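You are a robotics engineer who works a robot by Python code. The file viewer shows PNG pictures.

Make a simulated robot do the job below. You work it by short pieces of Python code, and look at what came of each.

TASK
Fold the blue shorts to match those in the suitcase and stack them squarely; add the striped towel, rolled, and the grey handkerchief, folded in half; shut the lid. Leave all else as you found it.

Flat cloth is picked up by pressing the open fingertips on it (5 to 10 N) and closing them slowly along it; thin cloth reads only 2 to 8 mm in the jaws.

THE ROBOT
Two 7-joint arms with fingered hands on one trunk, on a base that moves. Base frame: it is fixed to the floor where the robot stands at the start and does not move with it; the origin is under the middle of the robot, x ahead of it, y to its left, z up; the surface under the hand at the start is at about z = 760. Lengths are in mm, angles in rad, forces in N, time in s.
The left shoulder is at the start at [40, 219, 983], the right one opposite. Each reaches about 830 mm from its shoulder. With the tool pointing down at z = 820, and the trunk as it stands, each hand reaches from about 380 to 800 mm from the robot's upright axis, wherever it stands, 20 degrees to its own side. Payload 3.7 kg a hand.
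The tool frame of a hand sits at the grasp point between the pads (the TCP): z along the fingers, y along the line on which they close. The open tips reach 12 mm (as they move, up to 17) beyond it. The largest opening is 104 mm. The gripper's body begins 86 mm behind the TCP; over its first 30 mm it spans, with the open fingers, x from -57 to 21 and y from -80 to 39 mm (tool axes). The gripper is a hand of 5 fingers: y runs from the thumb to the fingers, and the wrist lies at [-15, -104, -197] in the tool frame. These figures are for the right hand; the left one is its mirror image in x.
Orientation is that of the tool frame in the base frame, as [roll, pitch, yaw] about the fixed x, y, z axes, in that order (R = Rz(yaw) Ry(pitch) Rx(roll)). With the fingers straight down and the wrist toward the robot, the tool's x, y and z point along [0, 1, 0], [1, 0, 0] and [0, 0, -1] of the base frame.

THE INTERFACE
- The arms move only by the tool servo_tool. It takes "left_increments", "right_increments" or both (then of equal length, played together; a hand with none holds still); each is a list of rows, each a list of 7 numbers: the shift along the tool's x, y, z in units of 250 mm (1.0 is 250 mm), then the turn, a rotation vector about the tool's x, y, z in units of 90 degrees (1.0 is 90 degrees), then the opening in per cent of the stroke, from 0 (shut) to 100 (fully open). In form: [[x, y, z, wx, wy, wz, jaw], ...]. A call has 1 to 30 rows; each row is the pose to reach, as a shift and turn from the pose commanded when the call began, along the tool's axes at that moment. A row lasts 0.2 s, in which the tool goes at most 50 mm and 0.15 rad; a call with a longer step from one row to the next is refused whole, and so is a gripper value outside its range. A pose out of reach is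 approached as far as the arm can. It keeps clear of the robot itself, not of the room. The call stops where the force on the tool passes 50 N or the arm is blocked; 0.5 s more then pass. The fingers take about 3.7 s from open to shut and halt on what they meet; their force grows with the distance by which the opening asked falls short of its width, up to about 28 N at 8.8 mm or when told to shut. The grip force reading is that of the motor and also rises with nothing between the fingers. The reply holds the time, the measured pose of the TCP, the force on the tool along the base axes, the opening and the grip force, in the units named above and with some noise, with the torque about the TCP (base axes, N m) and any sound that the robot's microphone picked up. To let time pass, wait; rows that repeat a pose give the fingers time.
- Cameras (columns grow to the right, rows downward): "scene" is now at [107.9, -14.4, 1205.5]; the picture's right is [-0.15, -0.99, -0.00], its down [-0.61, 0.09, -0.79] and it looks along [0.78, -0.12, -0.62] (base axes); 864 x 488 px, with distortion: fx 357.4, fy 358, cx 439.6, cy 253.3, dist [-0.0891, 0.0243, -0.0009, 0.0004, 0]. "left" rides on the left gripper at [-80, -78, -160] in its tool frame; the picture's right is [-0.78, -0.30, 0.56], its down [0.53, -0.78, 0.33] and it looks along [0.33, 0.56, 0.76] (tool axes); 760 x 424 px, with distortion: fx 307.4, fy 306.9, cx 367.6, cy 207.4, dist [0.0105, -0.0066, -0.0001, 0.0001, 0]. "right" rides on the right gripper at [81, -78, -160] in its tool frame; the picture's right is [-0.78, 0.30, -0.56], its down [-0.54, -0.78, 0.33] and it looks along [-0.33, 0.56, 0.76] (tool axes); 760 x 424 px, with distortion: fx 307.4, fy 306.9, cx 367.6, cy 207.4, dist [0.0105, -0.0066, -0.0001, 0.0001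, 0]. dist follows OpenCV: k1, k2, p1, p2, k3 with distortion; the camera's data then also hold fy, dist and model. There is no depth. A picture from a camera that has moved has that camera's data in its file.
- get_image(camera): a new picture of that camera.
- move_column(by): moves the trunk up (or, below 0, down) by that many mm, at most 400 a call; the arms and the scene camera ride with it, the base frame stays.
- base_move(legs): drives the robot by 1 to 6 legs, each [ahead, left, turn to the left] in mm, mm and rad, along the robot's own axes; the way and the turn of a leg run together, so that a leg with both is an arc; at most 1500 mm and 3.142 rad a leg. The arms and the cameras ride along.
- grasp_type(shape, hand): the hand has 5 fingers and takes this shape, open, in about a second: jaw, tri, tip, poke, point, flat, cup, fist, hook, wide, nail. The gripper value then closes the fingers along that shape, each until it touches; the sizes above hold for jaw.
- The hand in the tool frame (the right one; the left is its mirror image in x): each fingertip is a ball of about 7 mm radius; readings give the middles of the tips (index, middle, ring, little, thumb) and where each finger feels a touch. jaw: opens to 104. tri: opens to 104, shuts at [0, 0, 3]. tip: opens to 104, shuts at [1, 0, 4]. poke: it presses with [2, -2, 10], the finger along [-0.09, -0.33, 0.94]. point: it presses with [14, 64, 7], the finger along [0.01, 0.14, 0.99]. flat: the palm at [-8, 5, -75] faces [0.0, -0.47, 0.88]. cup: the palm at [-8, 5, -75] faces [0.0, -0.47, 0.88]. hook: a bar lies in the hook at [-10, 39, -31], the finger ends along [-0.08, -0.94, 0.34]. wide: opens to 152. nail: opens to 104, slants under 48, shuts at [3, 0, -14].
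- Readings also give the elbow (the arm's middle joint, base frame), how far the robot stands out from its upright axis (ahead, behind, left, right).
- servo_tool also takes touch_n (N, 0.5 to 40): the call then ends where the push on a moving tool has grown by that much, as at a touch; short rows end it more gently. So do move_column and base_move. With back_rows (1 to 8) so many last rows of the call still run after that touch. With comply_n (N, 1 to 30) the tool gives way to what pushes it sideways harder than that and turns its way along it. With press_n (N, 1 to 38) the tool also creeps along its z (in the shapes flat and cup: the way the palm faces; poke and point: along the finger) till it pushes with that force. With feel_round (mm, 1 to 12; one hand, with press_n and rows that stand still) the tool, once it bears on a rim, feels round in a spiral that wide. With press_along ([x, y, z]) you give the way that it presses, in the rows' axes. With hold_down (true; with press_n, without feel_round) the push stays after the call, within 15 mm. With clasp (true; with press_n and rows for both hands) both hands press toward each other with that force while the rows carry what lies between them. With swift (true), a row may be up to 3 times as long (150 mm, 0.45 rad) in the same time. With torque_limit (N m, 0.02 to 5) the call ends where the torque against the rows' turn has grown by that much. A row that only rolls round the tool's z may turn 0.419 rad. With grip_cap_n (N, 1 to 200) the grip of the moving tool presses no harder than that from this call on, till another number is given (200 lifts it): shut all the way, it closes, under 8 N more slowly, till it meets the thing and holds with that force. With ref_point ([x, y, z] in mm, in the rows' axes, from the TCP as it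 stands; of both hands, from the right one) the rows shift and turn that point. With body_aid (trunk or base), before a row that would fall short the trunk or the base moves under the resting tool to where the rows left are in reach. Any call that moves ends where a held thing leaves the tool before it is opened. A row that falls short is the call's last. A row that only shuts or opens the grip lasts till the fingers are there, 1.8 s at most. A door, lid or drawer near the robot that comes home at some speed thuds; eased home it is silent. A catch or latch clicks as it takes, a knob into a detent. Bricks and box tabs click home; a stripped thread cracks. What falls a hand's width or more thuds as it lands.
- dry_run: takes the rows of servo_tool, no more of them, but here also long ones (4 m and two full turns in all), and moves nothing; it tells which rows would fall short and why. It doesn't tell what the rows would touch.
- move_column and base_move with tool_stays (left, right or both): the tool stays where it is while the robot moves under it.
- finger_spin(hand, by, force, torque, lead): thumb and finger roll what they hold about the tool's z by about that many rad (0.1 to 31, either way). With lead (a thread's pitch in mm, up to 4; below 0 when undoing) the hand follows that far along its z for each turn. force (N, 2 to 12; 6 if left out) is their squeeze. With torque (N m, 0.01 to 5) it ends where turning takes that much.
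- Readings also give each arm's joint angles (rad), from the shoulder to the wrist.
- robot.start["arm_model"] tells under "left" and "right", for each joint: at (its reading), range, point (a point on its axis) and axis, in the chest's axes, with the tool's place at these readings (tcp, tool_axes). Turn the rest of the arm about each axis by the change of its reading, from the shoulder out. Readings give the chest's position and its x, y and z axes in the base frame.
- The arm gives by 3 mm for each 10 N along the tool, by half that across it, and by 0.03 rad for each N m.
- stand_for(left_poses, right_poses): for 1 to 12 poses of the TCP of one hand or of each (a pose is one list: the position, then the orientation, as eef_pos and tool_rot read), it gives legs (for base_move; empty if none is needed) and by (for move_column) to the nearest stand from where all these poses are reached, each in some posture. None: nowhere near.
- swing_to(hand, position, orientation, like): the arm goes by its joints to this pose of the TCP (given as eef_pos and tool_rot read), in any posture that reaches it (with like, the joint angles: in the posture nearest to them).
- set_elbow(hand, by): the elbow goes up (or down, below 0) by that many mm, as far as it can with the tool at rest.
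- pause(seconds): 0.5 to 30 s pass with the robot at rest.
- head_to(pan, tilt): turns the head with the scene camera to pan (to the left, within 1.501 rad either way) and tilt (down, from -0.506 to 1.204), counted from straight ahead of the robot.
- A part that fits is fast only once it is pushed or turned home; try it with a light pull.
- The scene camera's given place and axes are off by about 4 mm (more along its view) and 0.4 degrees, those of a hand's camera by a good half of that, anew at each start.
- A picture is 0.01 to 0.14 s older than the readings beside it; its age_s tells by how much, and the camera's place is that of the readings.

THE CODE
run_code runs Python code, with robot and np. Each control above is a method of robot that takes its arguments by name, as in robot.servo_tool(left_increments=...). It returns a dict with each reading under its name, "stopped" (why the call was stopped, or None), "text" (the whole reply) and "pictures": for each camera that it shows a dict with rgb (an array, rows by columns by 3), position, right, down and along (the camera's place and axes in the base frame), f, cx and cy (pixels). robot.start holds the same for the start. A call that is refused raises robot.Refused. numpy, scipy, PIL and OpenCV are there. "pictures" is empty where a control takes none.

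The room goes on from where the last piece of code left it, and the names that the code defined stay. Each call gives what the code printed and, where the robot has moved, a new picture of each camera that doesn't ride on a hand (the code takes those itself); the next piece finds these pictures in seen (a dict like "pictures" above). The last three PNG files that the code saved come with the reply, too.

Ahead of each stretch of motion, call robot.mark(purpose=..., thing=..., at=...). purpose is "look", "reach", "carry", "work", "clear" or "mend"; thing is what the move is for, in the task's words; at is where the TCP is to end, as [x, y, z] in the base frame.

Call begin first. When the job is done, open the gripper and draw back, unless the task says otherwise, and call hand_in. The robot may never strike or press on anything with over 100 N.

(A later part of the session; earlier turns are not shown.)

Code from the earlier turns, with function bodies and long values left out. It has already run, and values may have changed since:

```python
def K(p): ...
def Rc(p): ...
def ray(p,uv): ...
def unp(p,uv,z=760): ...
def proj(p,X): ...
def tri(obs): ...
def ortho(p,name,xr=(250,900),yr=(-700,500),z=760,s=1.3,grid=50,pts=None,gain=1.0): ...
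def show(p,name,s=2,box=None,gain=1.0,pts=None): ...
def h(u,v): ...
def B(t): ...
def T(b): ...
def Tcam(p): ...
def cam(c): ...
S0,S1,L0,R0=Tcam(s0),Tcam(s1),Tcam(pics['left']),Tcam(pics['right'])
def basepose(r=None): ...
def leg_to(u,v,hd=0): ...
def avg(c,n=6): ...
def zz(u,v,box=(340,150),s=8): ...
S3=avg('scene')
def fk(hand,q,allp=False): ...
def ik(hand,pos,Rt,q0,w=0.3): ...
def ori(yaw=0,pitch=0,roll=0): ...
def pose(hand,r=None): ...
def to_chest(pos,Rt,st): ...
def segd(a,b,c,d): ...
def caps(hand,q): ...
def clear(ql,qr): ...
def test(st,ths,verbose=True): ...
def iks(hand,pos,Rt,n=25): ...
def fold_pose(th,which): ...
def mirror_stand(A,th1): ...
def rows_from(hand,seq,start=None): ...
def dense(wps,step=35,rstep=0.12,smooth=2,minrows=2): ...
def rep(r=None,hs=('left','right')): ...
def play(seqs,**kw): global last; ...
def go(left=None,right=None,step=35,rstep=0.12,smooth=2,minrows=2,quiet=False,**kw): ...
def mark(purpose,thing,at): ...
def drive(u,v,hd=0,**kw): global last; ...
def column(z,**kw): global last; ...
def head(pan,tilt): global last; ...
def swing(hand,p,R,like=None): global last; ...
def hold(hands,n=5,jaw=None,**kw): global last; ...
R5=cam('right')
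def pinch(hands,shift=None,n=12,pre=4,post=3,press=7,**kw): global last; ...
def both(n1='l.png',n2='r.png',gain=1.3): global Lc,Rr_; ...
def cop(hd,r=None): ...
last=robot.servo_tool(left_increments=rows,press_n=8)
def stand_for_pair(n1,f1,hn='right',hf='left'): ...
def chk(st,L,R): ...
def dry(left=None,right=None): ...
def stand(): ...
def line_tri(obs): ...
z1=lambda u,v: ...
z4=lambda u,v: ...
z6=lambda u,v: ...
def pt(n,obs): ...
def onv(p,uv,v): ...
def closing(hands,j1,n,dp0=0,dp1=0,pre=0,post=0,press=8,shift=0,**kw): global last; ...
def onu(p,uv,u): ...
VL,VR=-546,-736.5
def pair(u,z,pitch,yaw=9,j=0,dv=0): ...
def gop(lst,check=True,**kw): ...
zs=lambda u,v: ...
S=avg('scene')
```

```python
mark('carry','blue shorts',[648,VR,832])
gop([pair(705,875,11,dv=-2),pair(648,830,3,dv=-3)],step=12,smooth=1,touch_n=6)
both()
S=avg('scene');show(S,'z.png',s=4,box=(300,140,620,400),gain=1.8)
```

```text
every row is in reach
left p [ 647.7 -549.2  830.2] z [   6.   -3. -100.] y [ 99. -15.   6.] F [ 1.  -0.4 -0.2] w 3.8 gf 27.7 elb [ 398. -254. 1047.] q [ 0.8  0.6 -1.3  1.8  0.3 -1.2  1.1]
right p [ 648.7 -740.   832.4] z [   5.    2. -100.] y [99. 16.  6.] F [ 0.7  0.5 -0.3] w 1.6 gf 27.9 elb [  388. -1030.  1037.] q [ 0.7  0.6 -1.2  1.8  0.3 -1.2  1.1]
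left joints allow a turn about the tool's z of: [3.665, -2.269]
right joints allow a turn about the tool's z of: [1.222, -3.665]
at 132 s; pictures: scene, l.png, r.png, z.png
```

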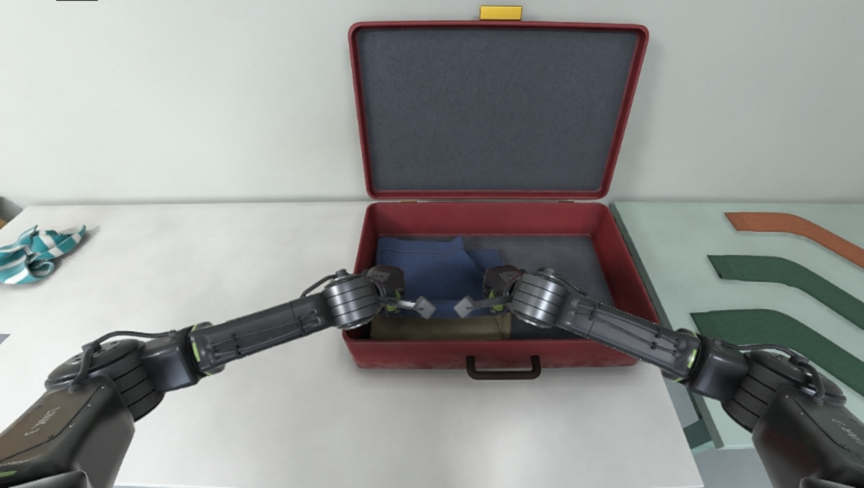

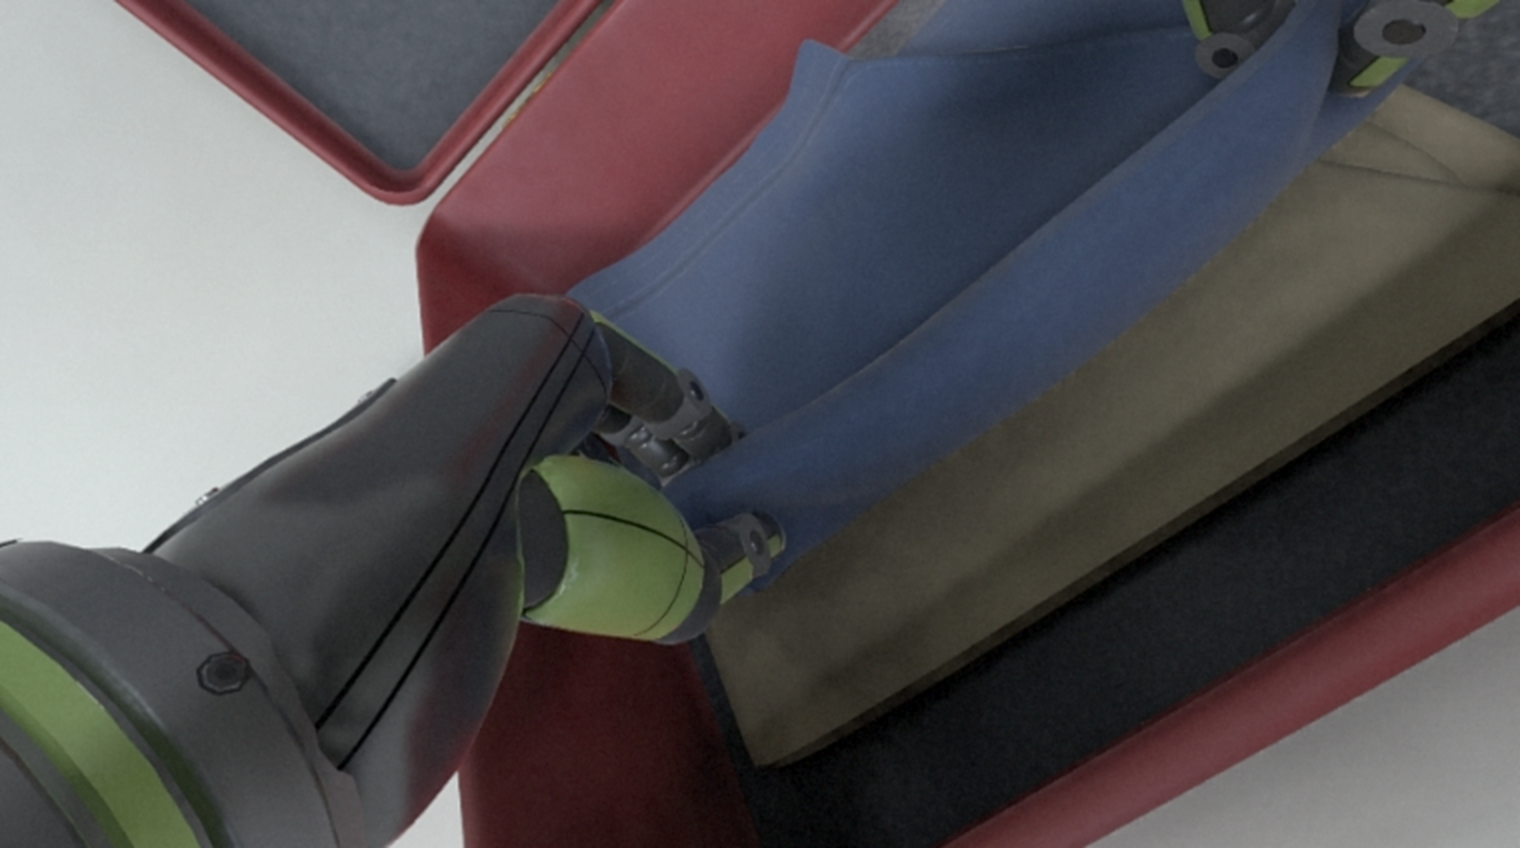

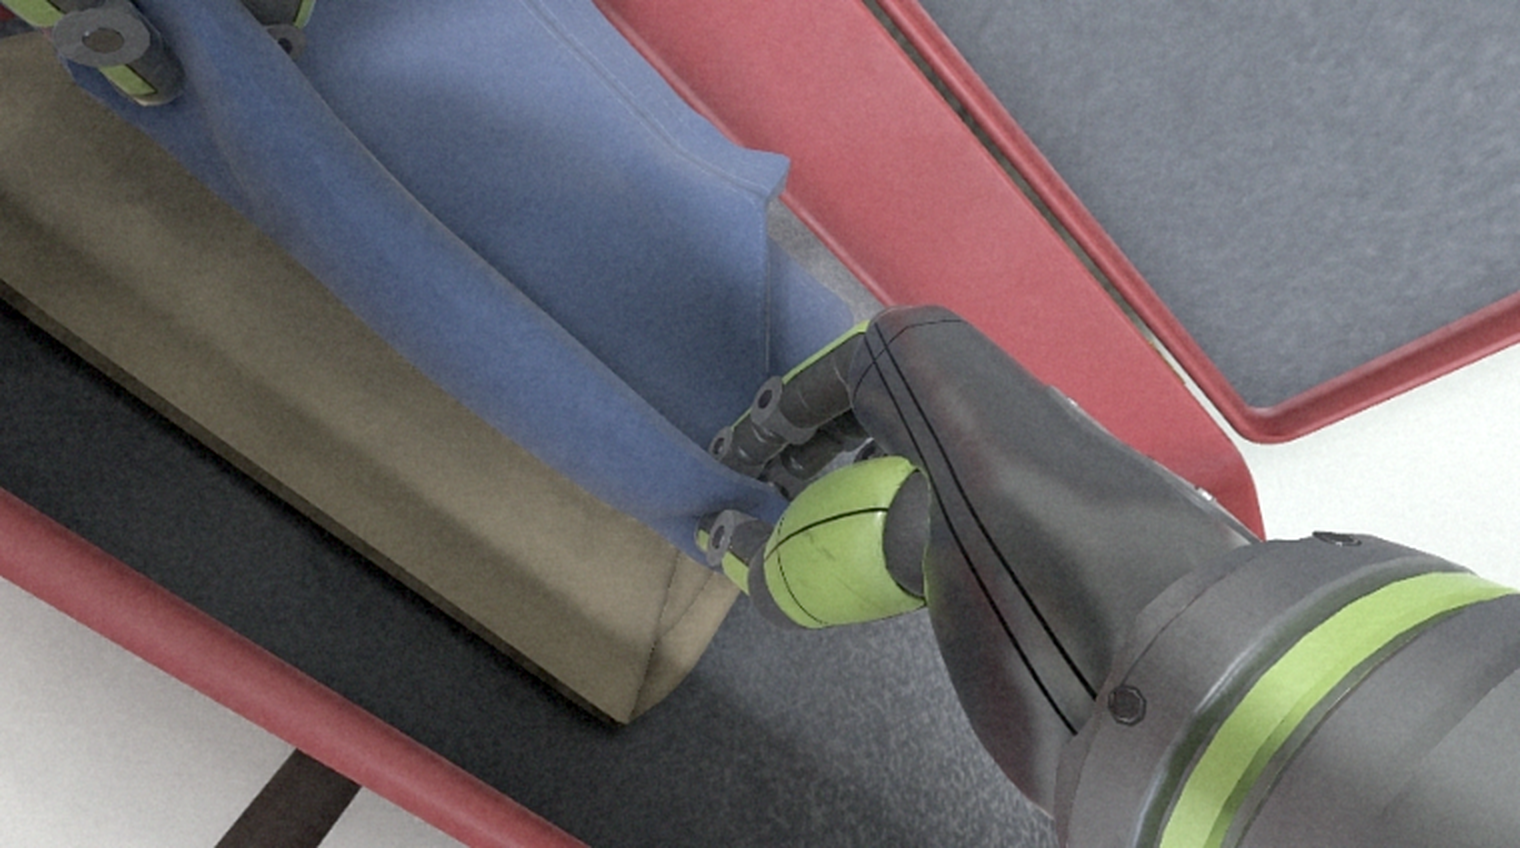

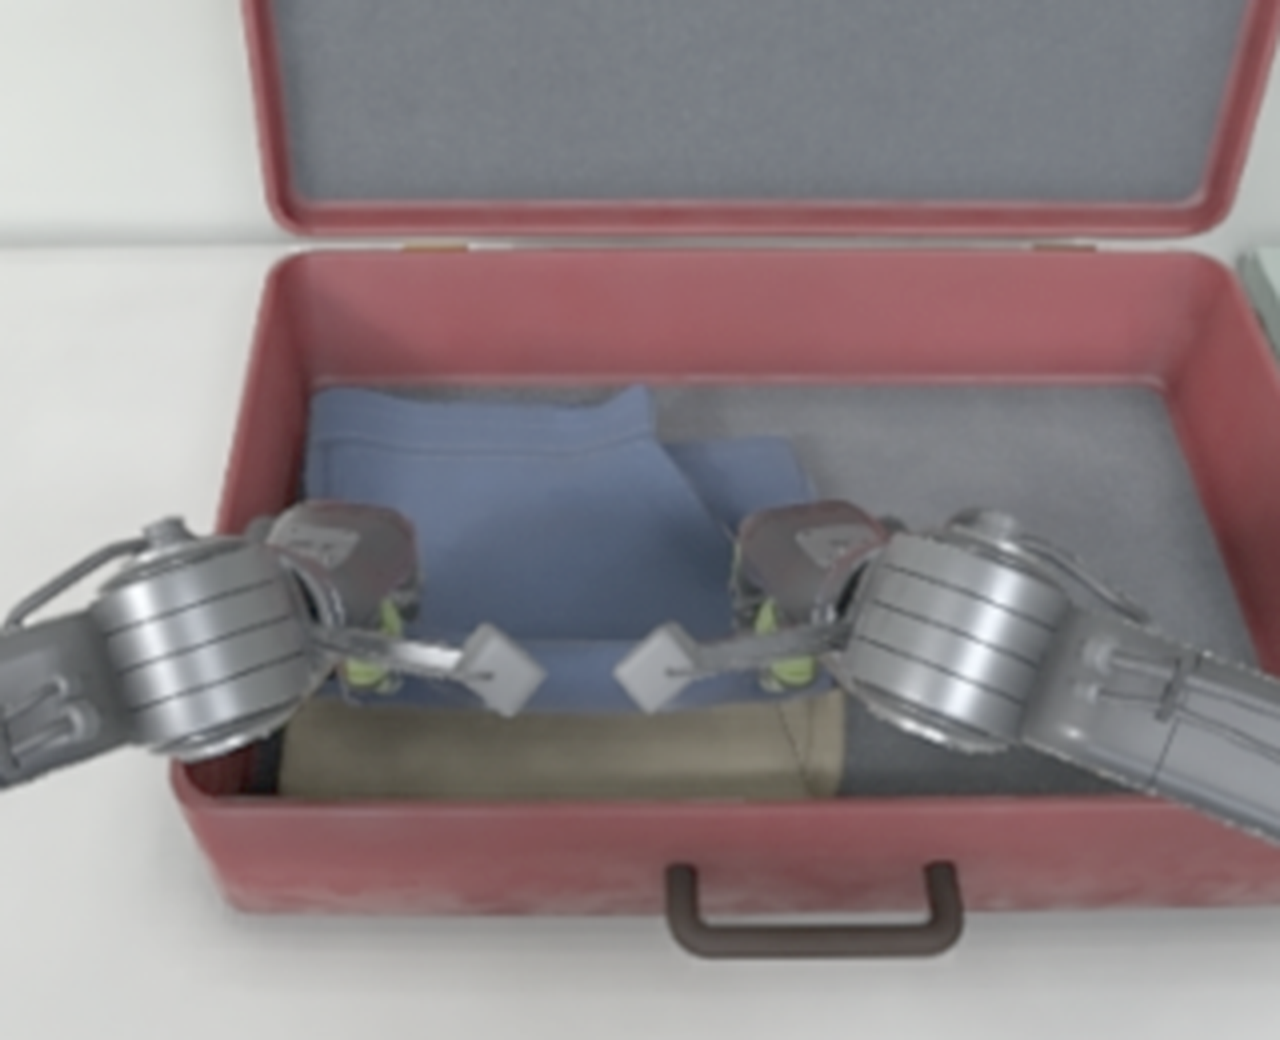

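```python
zs=lambda u,v: zz(u,v,(300,140),4)
pt('blue waist R tip',[(S,zs(643,385)),(Lc,h(806,40)),(Rr_,h(789,157))])
pt('blue band R',[(S,zs(657,437)),(Lc,h(850,60)),(Rr_,h(767,203))])
for z in (785,795): print(z,'waist mid',unp(S,zs(540,405),z),'L',unp(S,zs(315,395),z),'hem',unp(S,zs(790,437),z-8))
print('tan near L',unp(Lc,h(755,765),780),'near R',unp(Rr_,h(626,722),780))
print('front rim by L',unp(Lc,h(1200,690),877),'by R',unp(Rr_,h(300,670),877))
```

```text
blue waist R tip [ 863.5 -688.5  814.9] [4.8 4.1 6.5]
blue band R [ 827.9 -694.4  809.4] [5.6 1.6 5.8]
785 waist mid [ 877.7 -630.2  785. ] L [ 886.5 -487.8  785. ] hem [ 858.  -785.9  777. ]
795 waist mid [ 868.4 -630.3  795. ] L [ 877.  -490.1  795. ] hem [ 849.  -783.8  787. ]
tan near L [ 603.6 -493.5  780. ] near R [ 600.1 -761.2  780. ]
front rim by L [ 554.9 -617.   877. ] by R [ 559.  -674.3  877. ]
at 132 s; pictures: none, as the robot has not moved
```

```python
mark('carry','blue shorts',[633,VR-5,816])
gop([pair(633,813,-3,dv=-5)],step=8,smooth=1,touch_n=6)
if not last['stopped']:
    mark('clear','blue shorts',[650,VR-20,960])
    gop([pair(635,816,-3,j=24,dv=-5)],minrows=6,smooth=0,check=False,quiet=True)
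    go(left=[([634,-551,865],ori(-9,-2,-1),28),([640,-520,960],ori(-9,0,0),50)],right=[([634,-741,868],ori(9,-2,1),28),([640,-790,960],ori(9,0,0),50)],step=20)
    both()
    S=avg('scene');show(S,'z.png',s=4,box=(300,140,620,400),gain=1.8)
```

```text
every row is in reach
left p [ 633.6 -551.1  813.6] z [  -6.   -1. -100.] y [ 99. -15.  -5.] F [ 1.4 -0.   1.7] w 3.5 gf 27.8 elb [ 401. -261. 1045.] q [ 0.8  0.6 -1.3  1.8  0.4 -1.2  1.1]
right p [ 633.3 -741.3  816.9] z [  -5.    1. -100.] y [99. 16. -4.] F [2.3 0.9 1. ] w 1.6 gf 27.8 elb [  389. -1027.  1035.] q [ 0.7  0.6 -1.2  1.8  0.4 -1.2  1. ]
left joints allow a turn about the tool's z of: [3.316, -2.269]
right joints allow a turn about the tool's z of: [1.222, -3.491]
left p [ 640.2 -519.5  960.4] z [  -0.    0. -100.] y [ 99. -16.  -0.] F [ 0.1 -0.4  0.1] w 51.0 gf 0.1 elb [ 417. -226. 1106.] q [ 1.   0.7 -1.2  2.1  0.7 -1.4  1. ]
right p [ 640.9 -788.8  960.5] z [  -1.    0. -100.] y [99. 16. -1.] F [ 0.3  1.  -0.1] w 50.5 gf 0.2 elb [  401. -1073.  1101.] q [ 1.   0.8 -1.1  2.1  0.7 -1.4  1. ]
left joints allow a turn about the tool's z of: [3.84, -1.92]
right joints allow a turn about the tool's z of: [2.094, -3.665]
at 137 s; pictures: scene, l.png, r.png, z.png
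```

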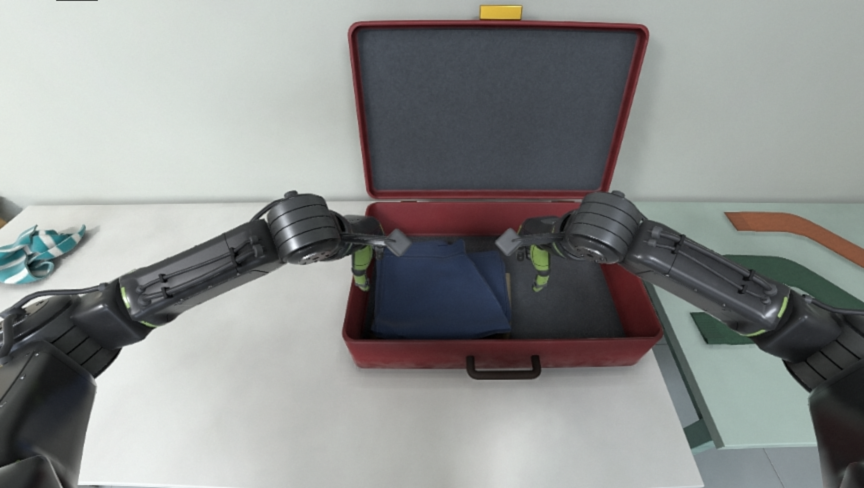

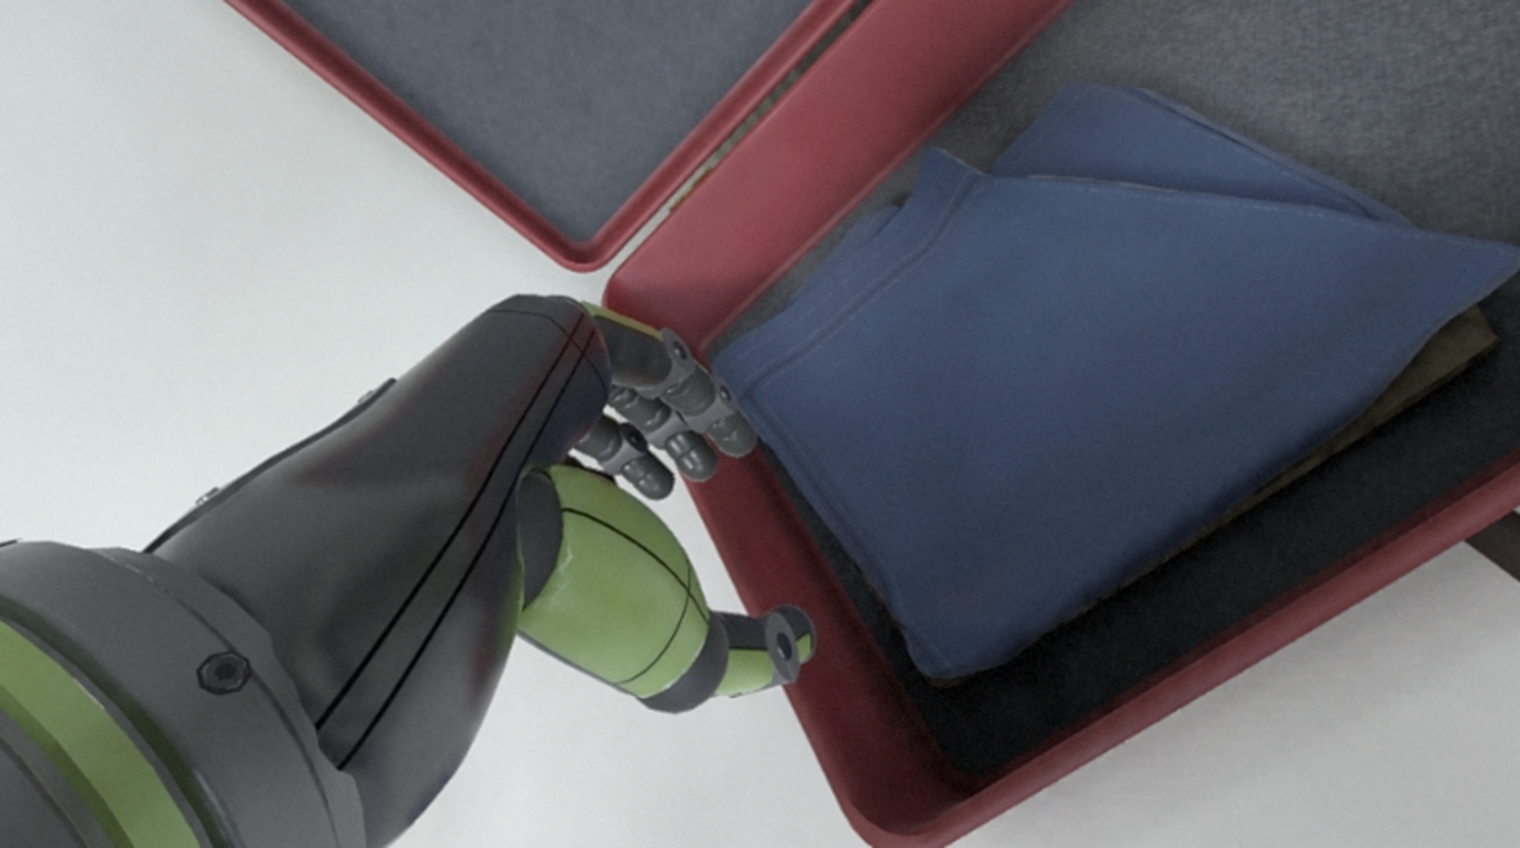

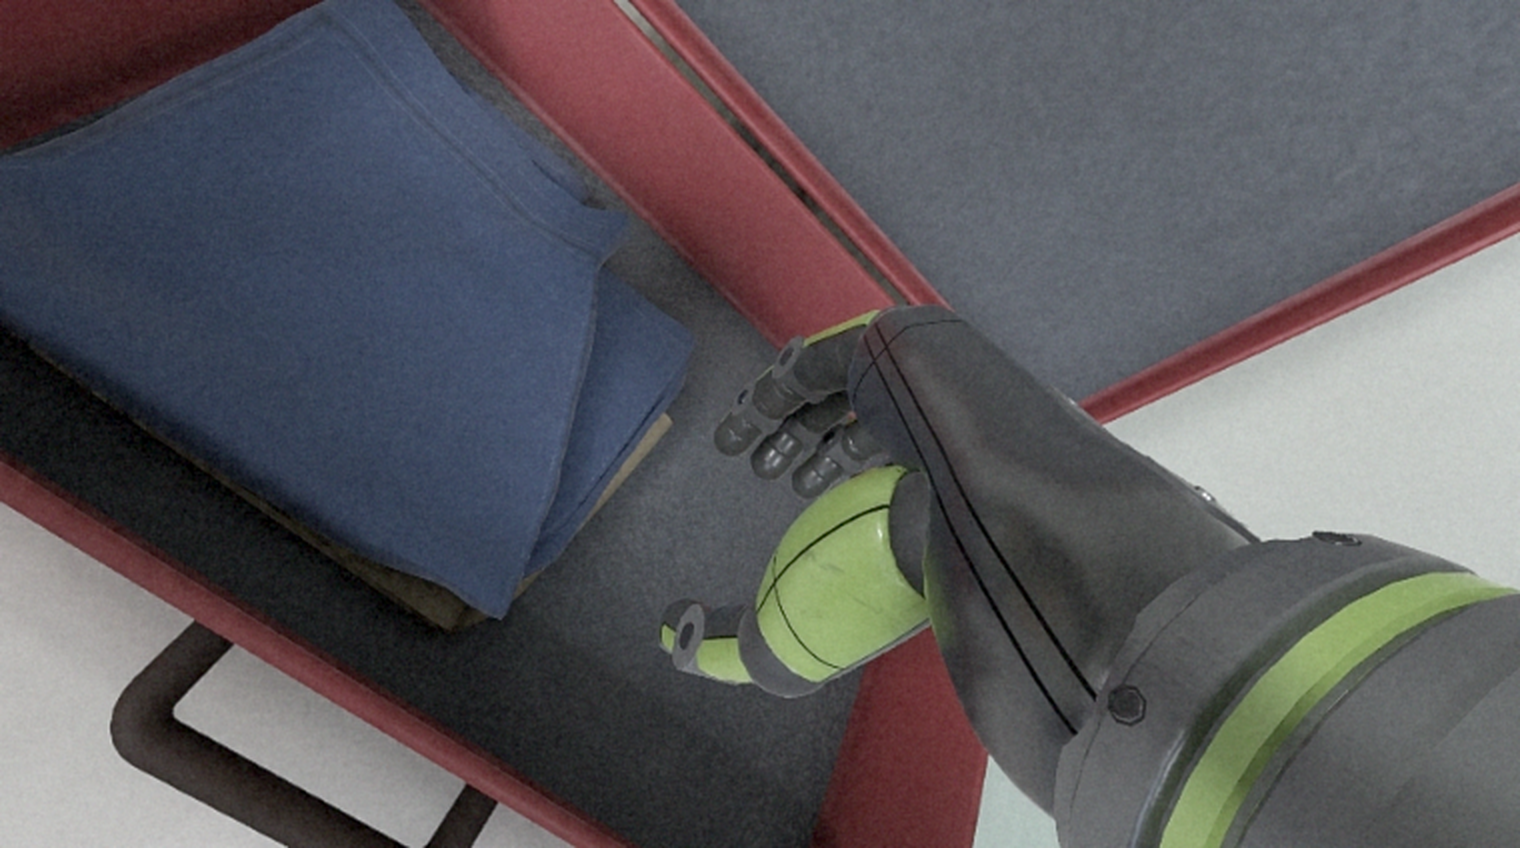

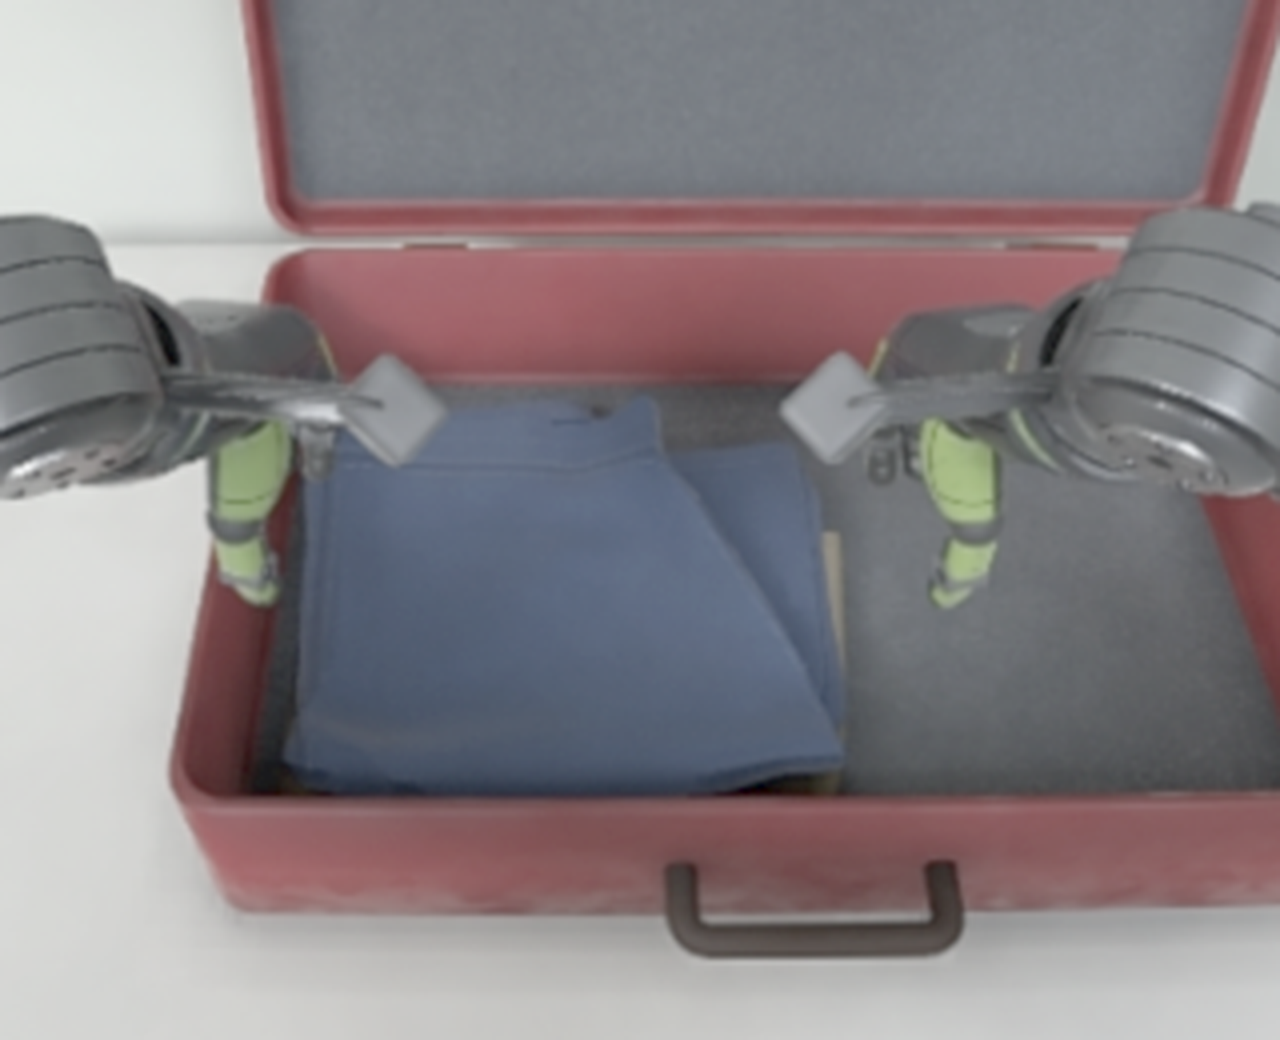

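```python
SB=S
mark('reach','striped towel',[640,380,960])
drive(150,255,0)
head(0.35,0.75)
rep()
S8=avg('scene');both();show(S8,'s.png')
```

```text
base 151.9 244.7 0.5 None
left p [625.1 370.3 960.5] z [  -0.    0. -100.] y [ 99. -15.  -0.] F [0.1 0.1 0.2] w 51.3 gf 0.2 elb [ 401.  663. 1106.] q [ 1.   0.7 -1.2  2.1  0.7 -1.4  1. ]
right p [628.4 101.4 960. ] z [  -1.    0. -100.] y [99. 16. -1.] F [0.2 0.3 0.2] w 50.5 gf 0.0 elb [ 390. -185. 1101.] q [ 0.9  0.8 -1.1  2.1  0.7 -1.4  1. ]
at 144 s; pictures: scene, l.png, r.png, s.png
```

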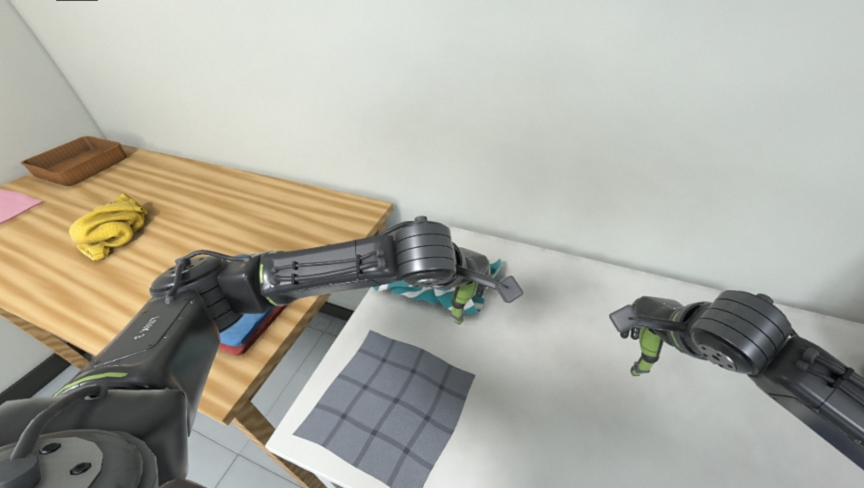

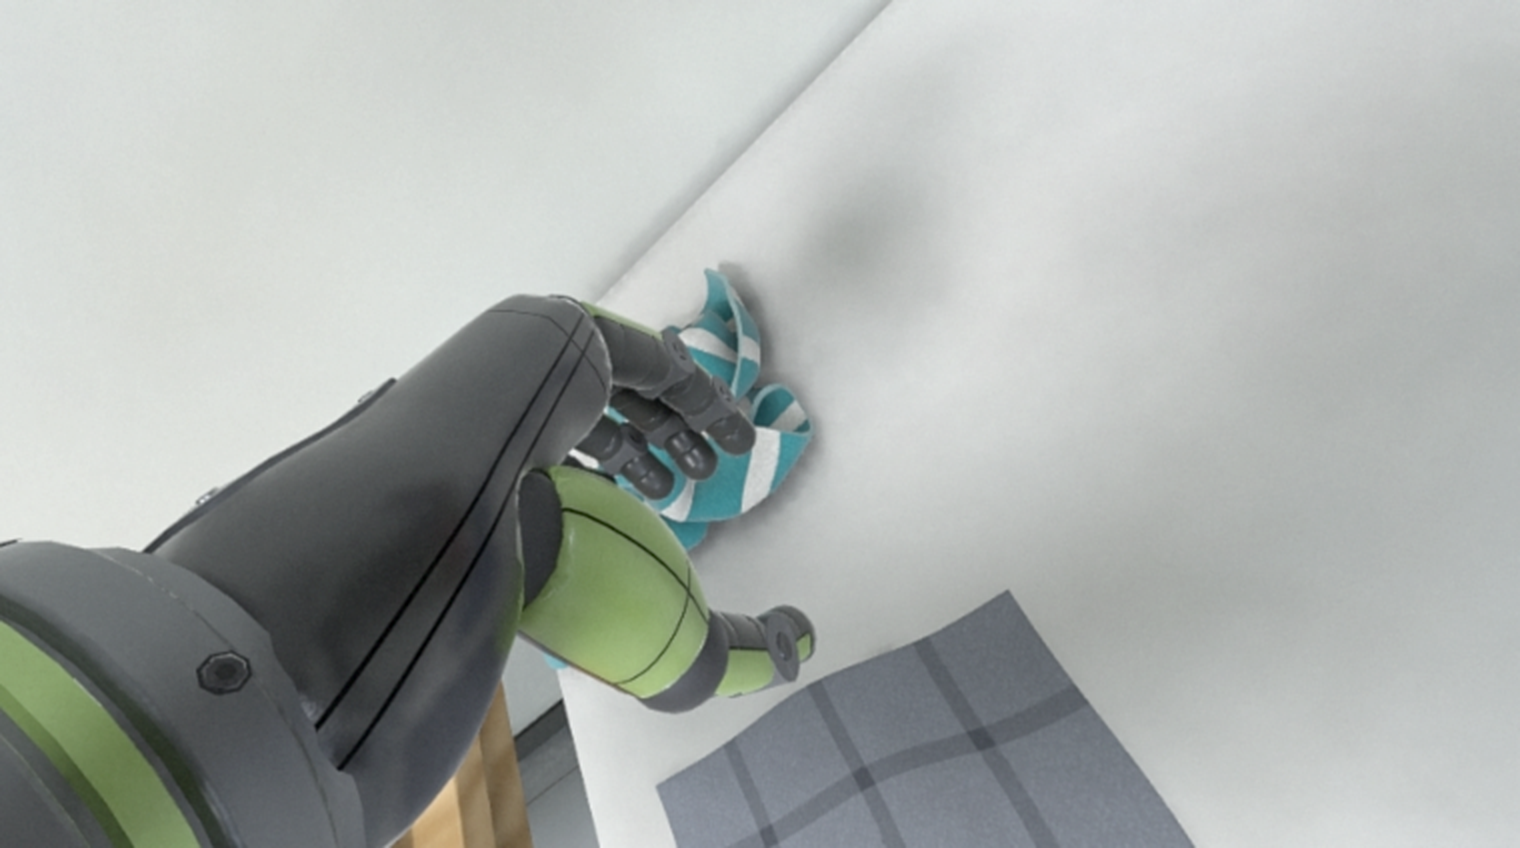

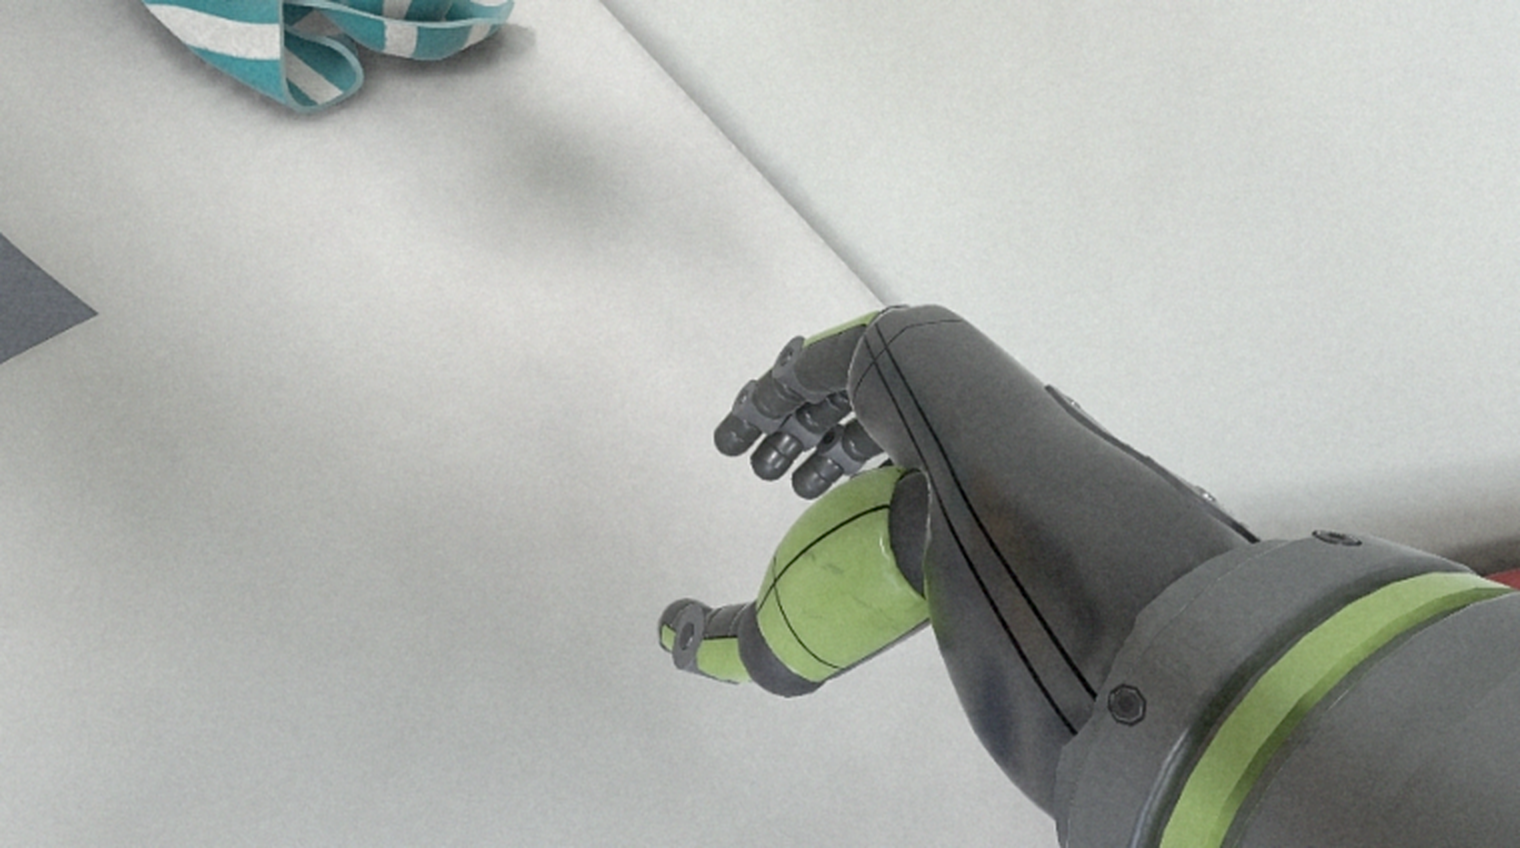

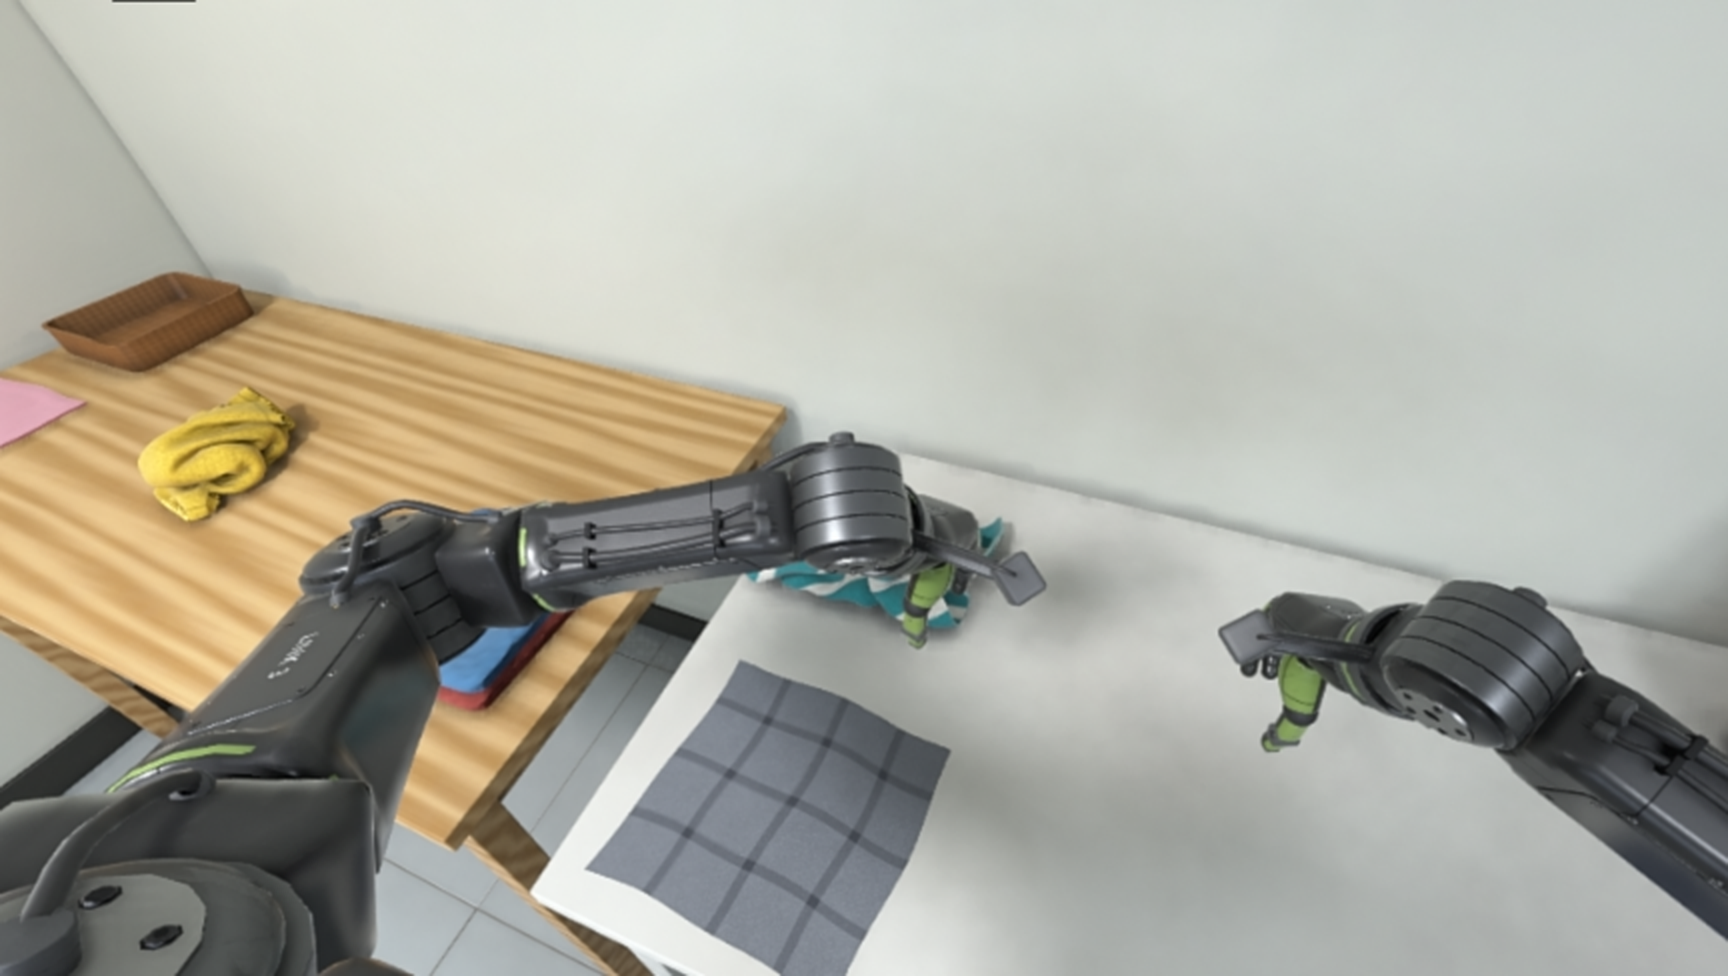

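```python
L8=Lc;R8=Rr_
show(L0,'a.png',s=10,box=(260,30,390,165))
show(S3,'b.png',s=10,box=(95,10,225,95))
show(R5,'c.png',s=7,box=(500,25,640,235))
```

```text
at 144 s; pictures: a.png, b.png, c.png
```

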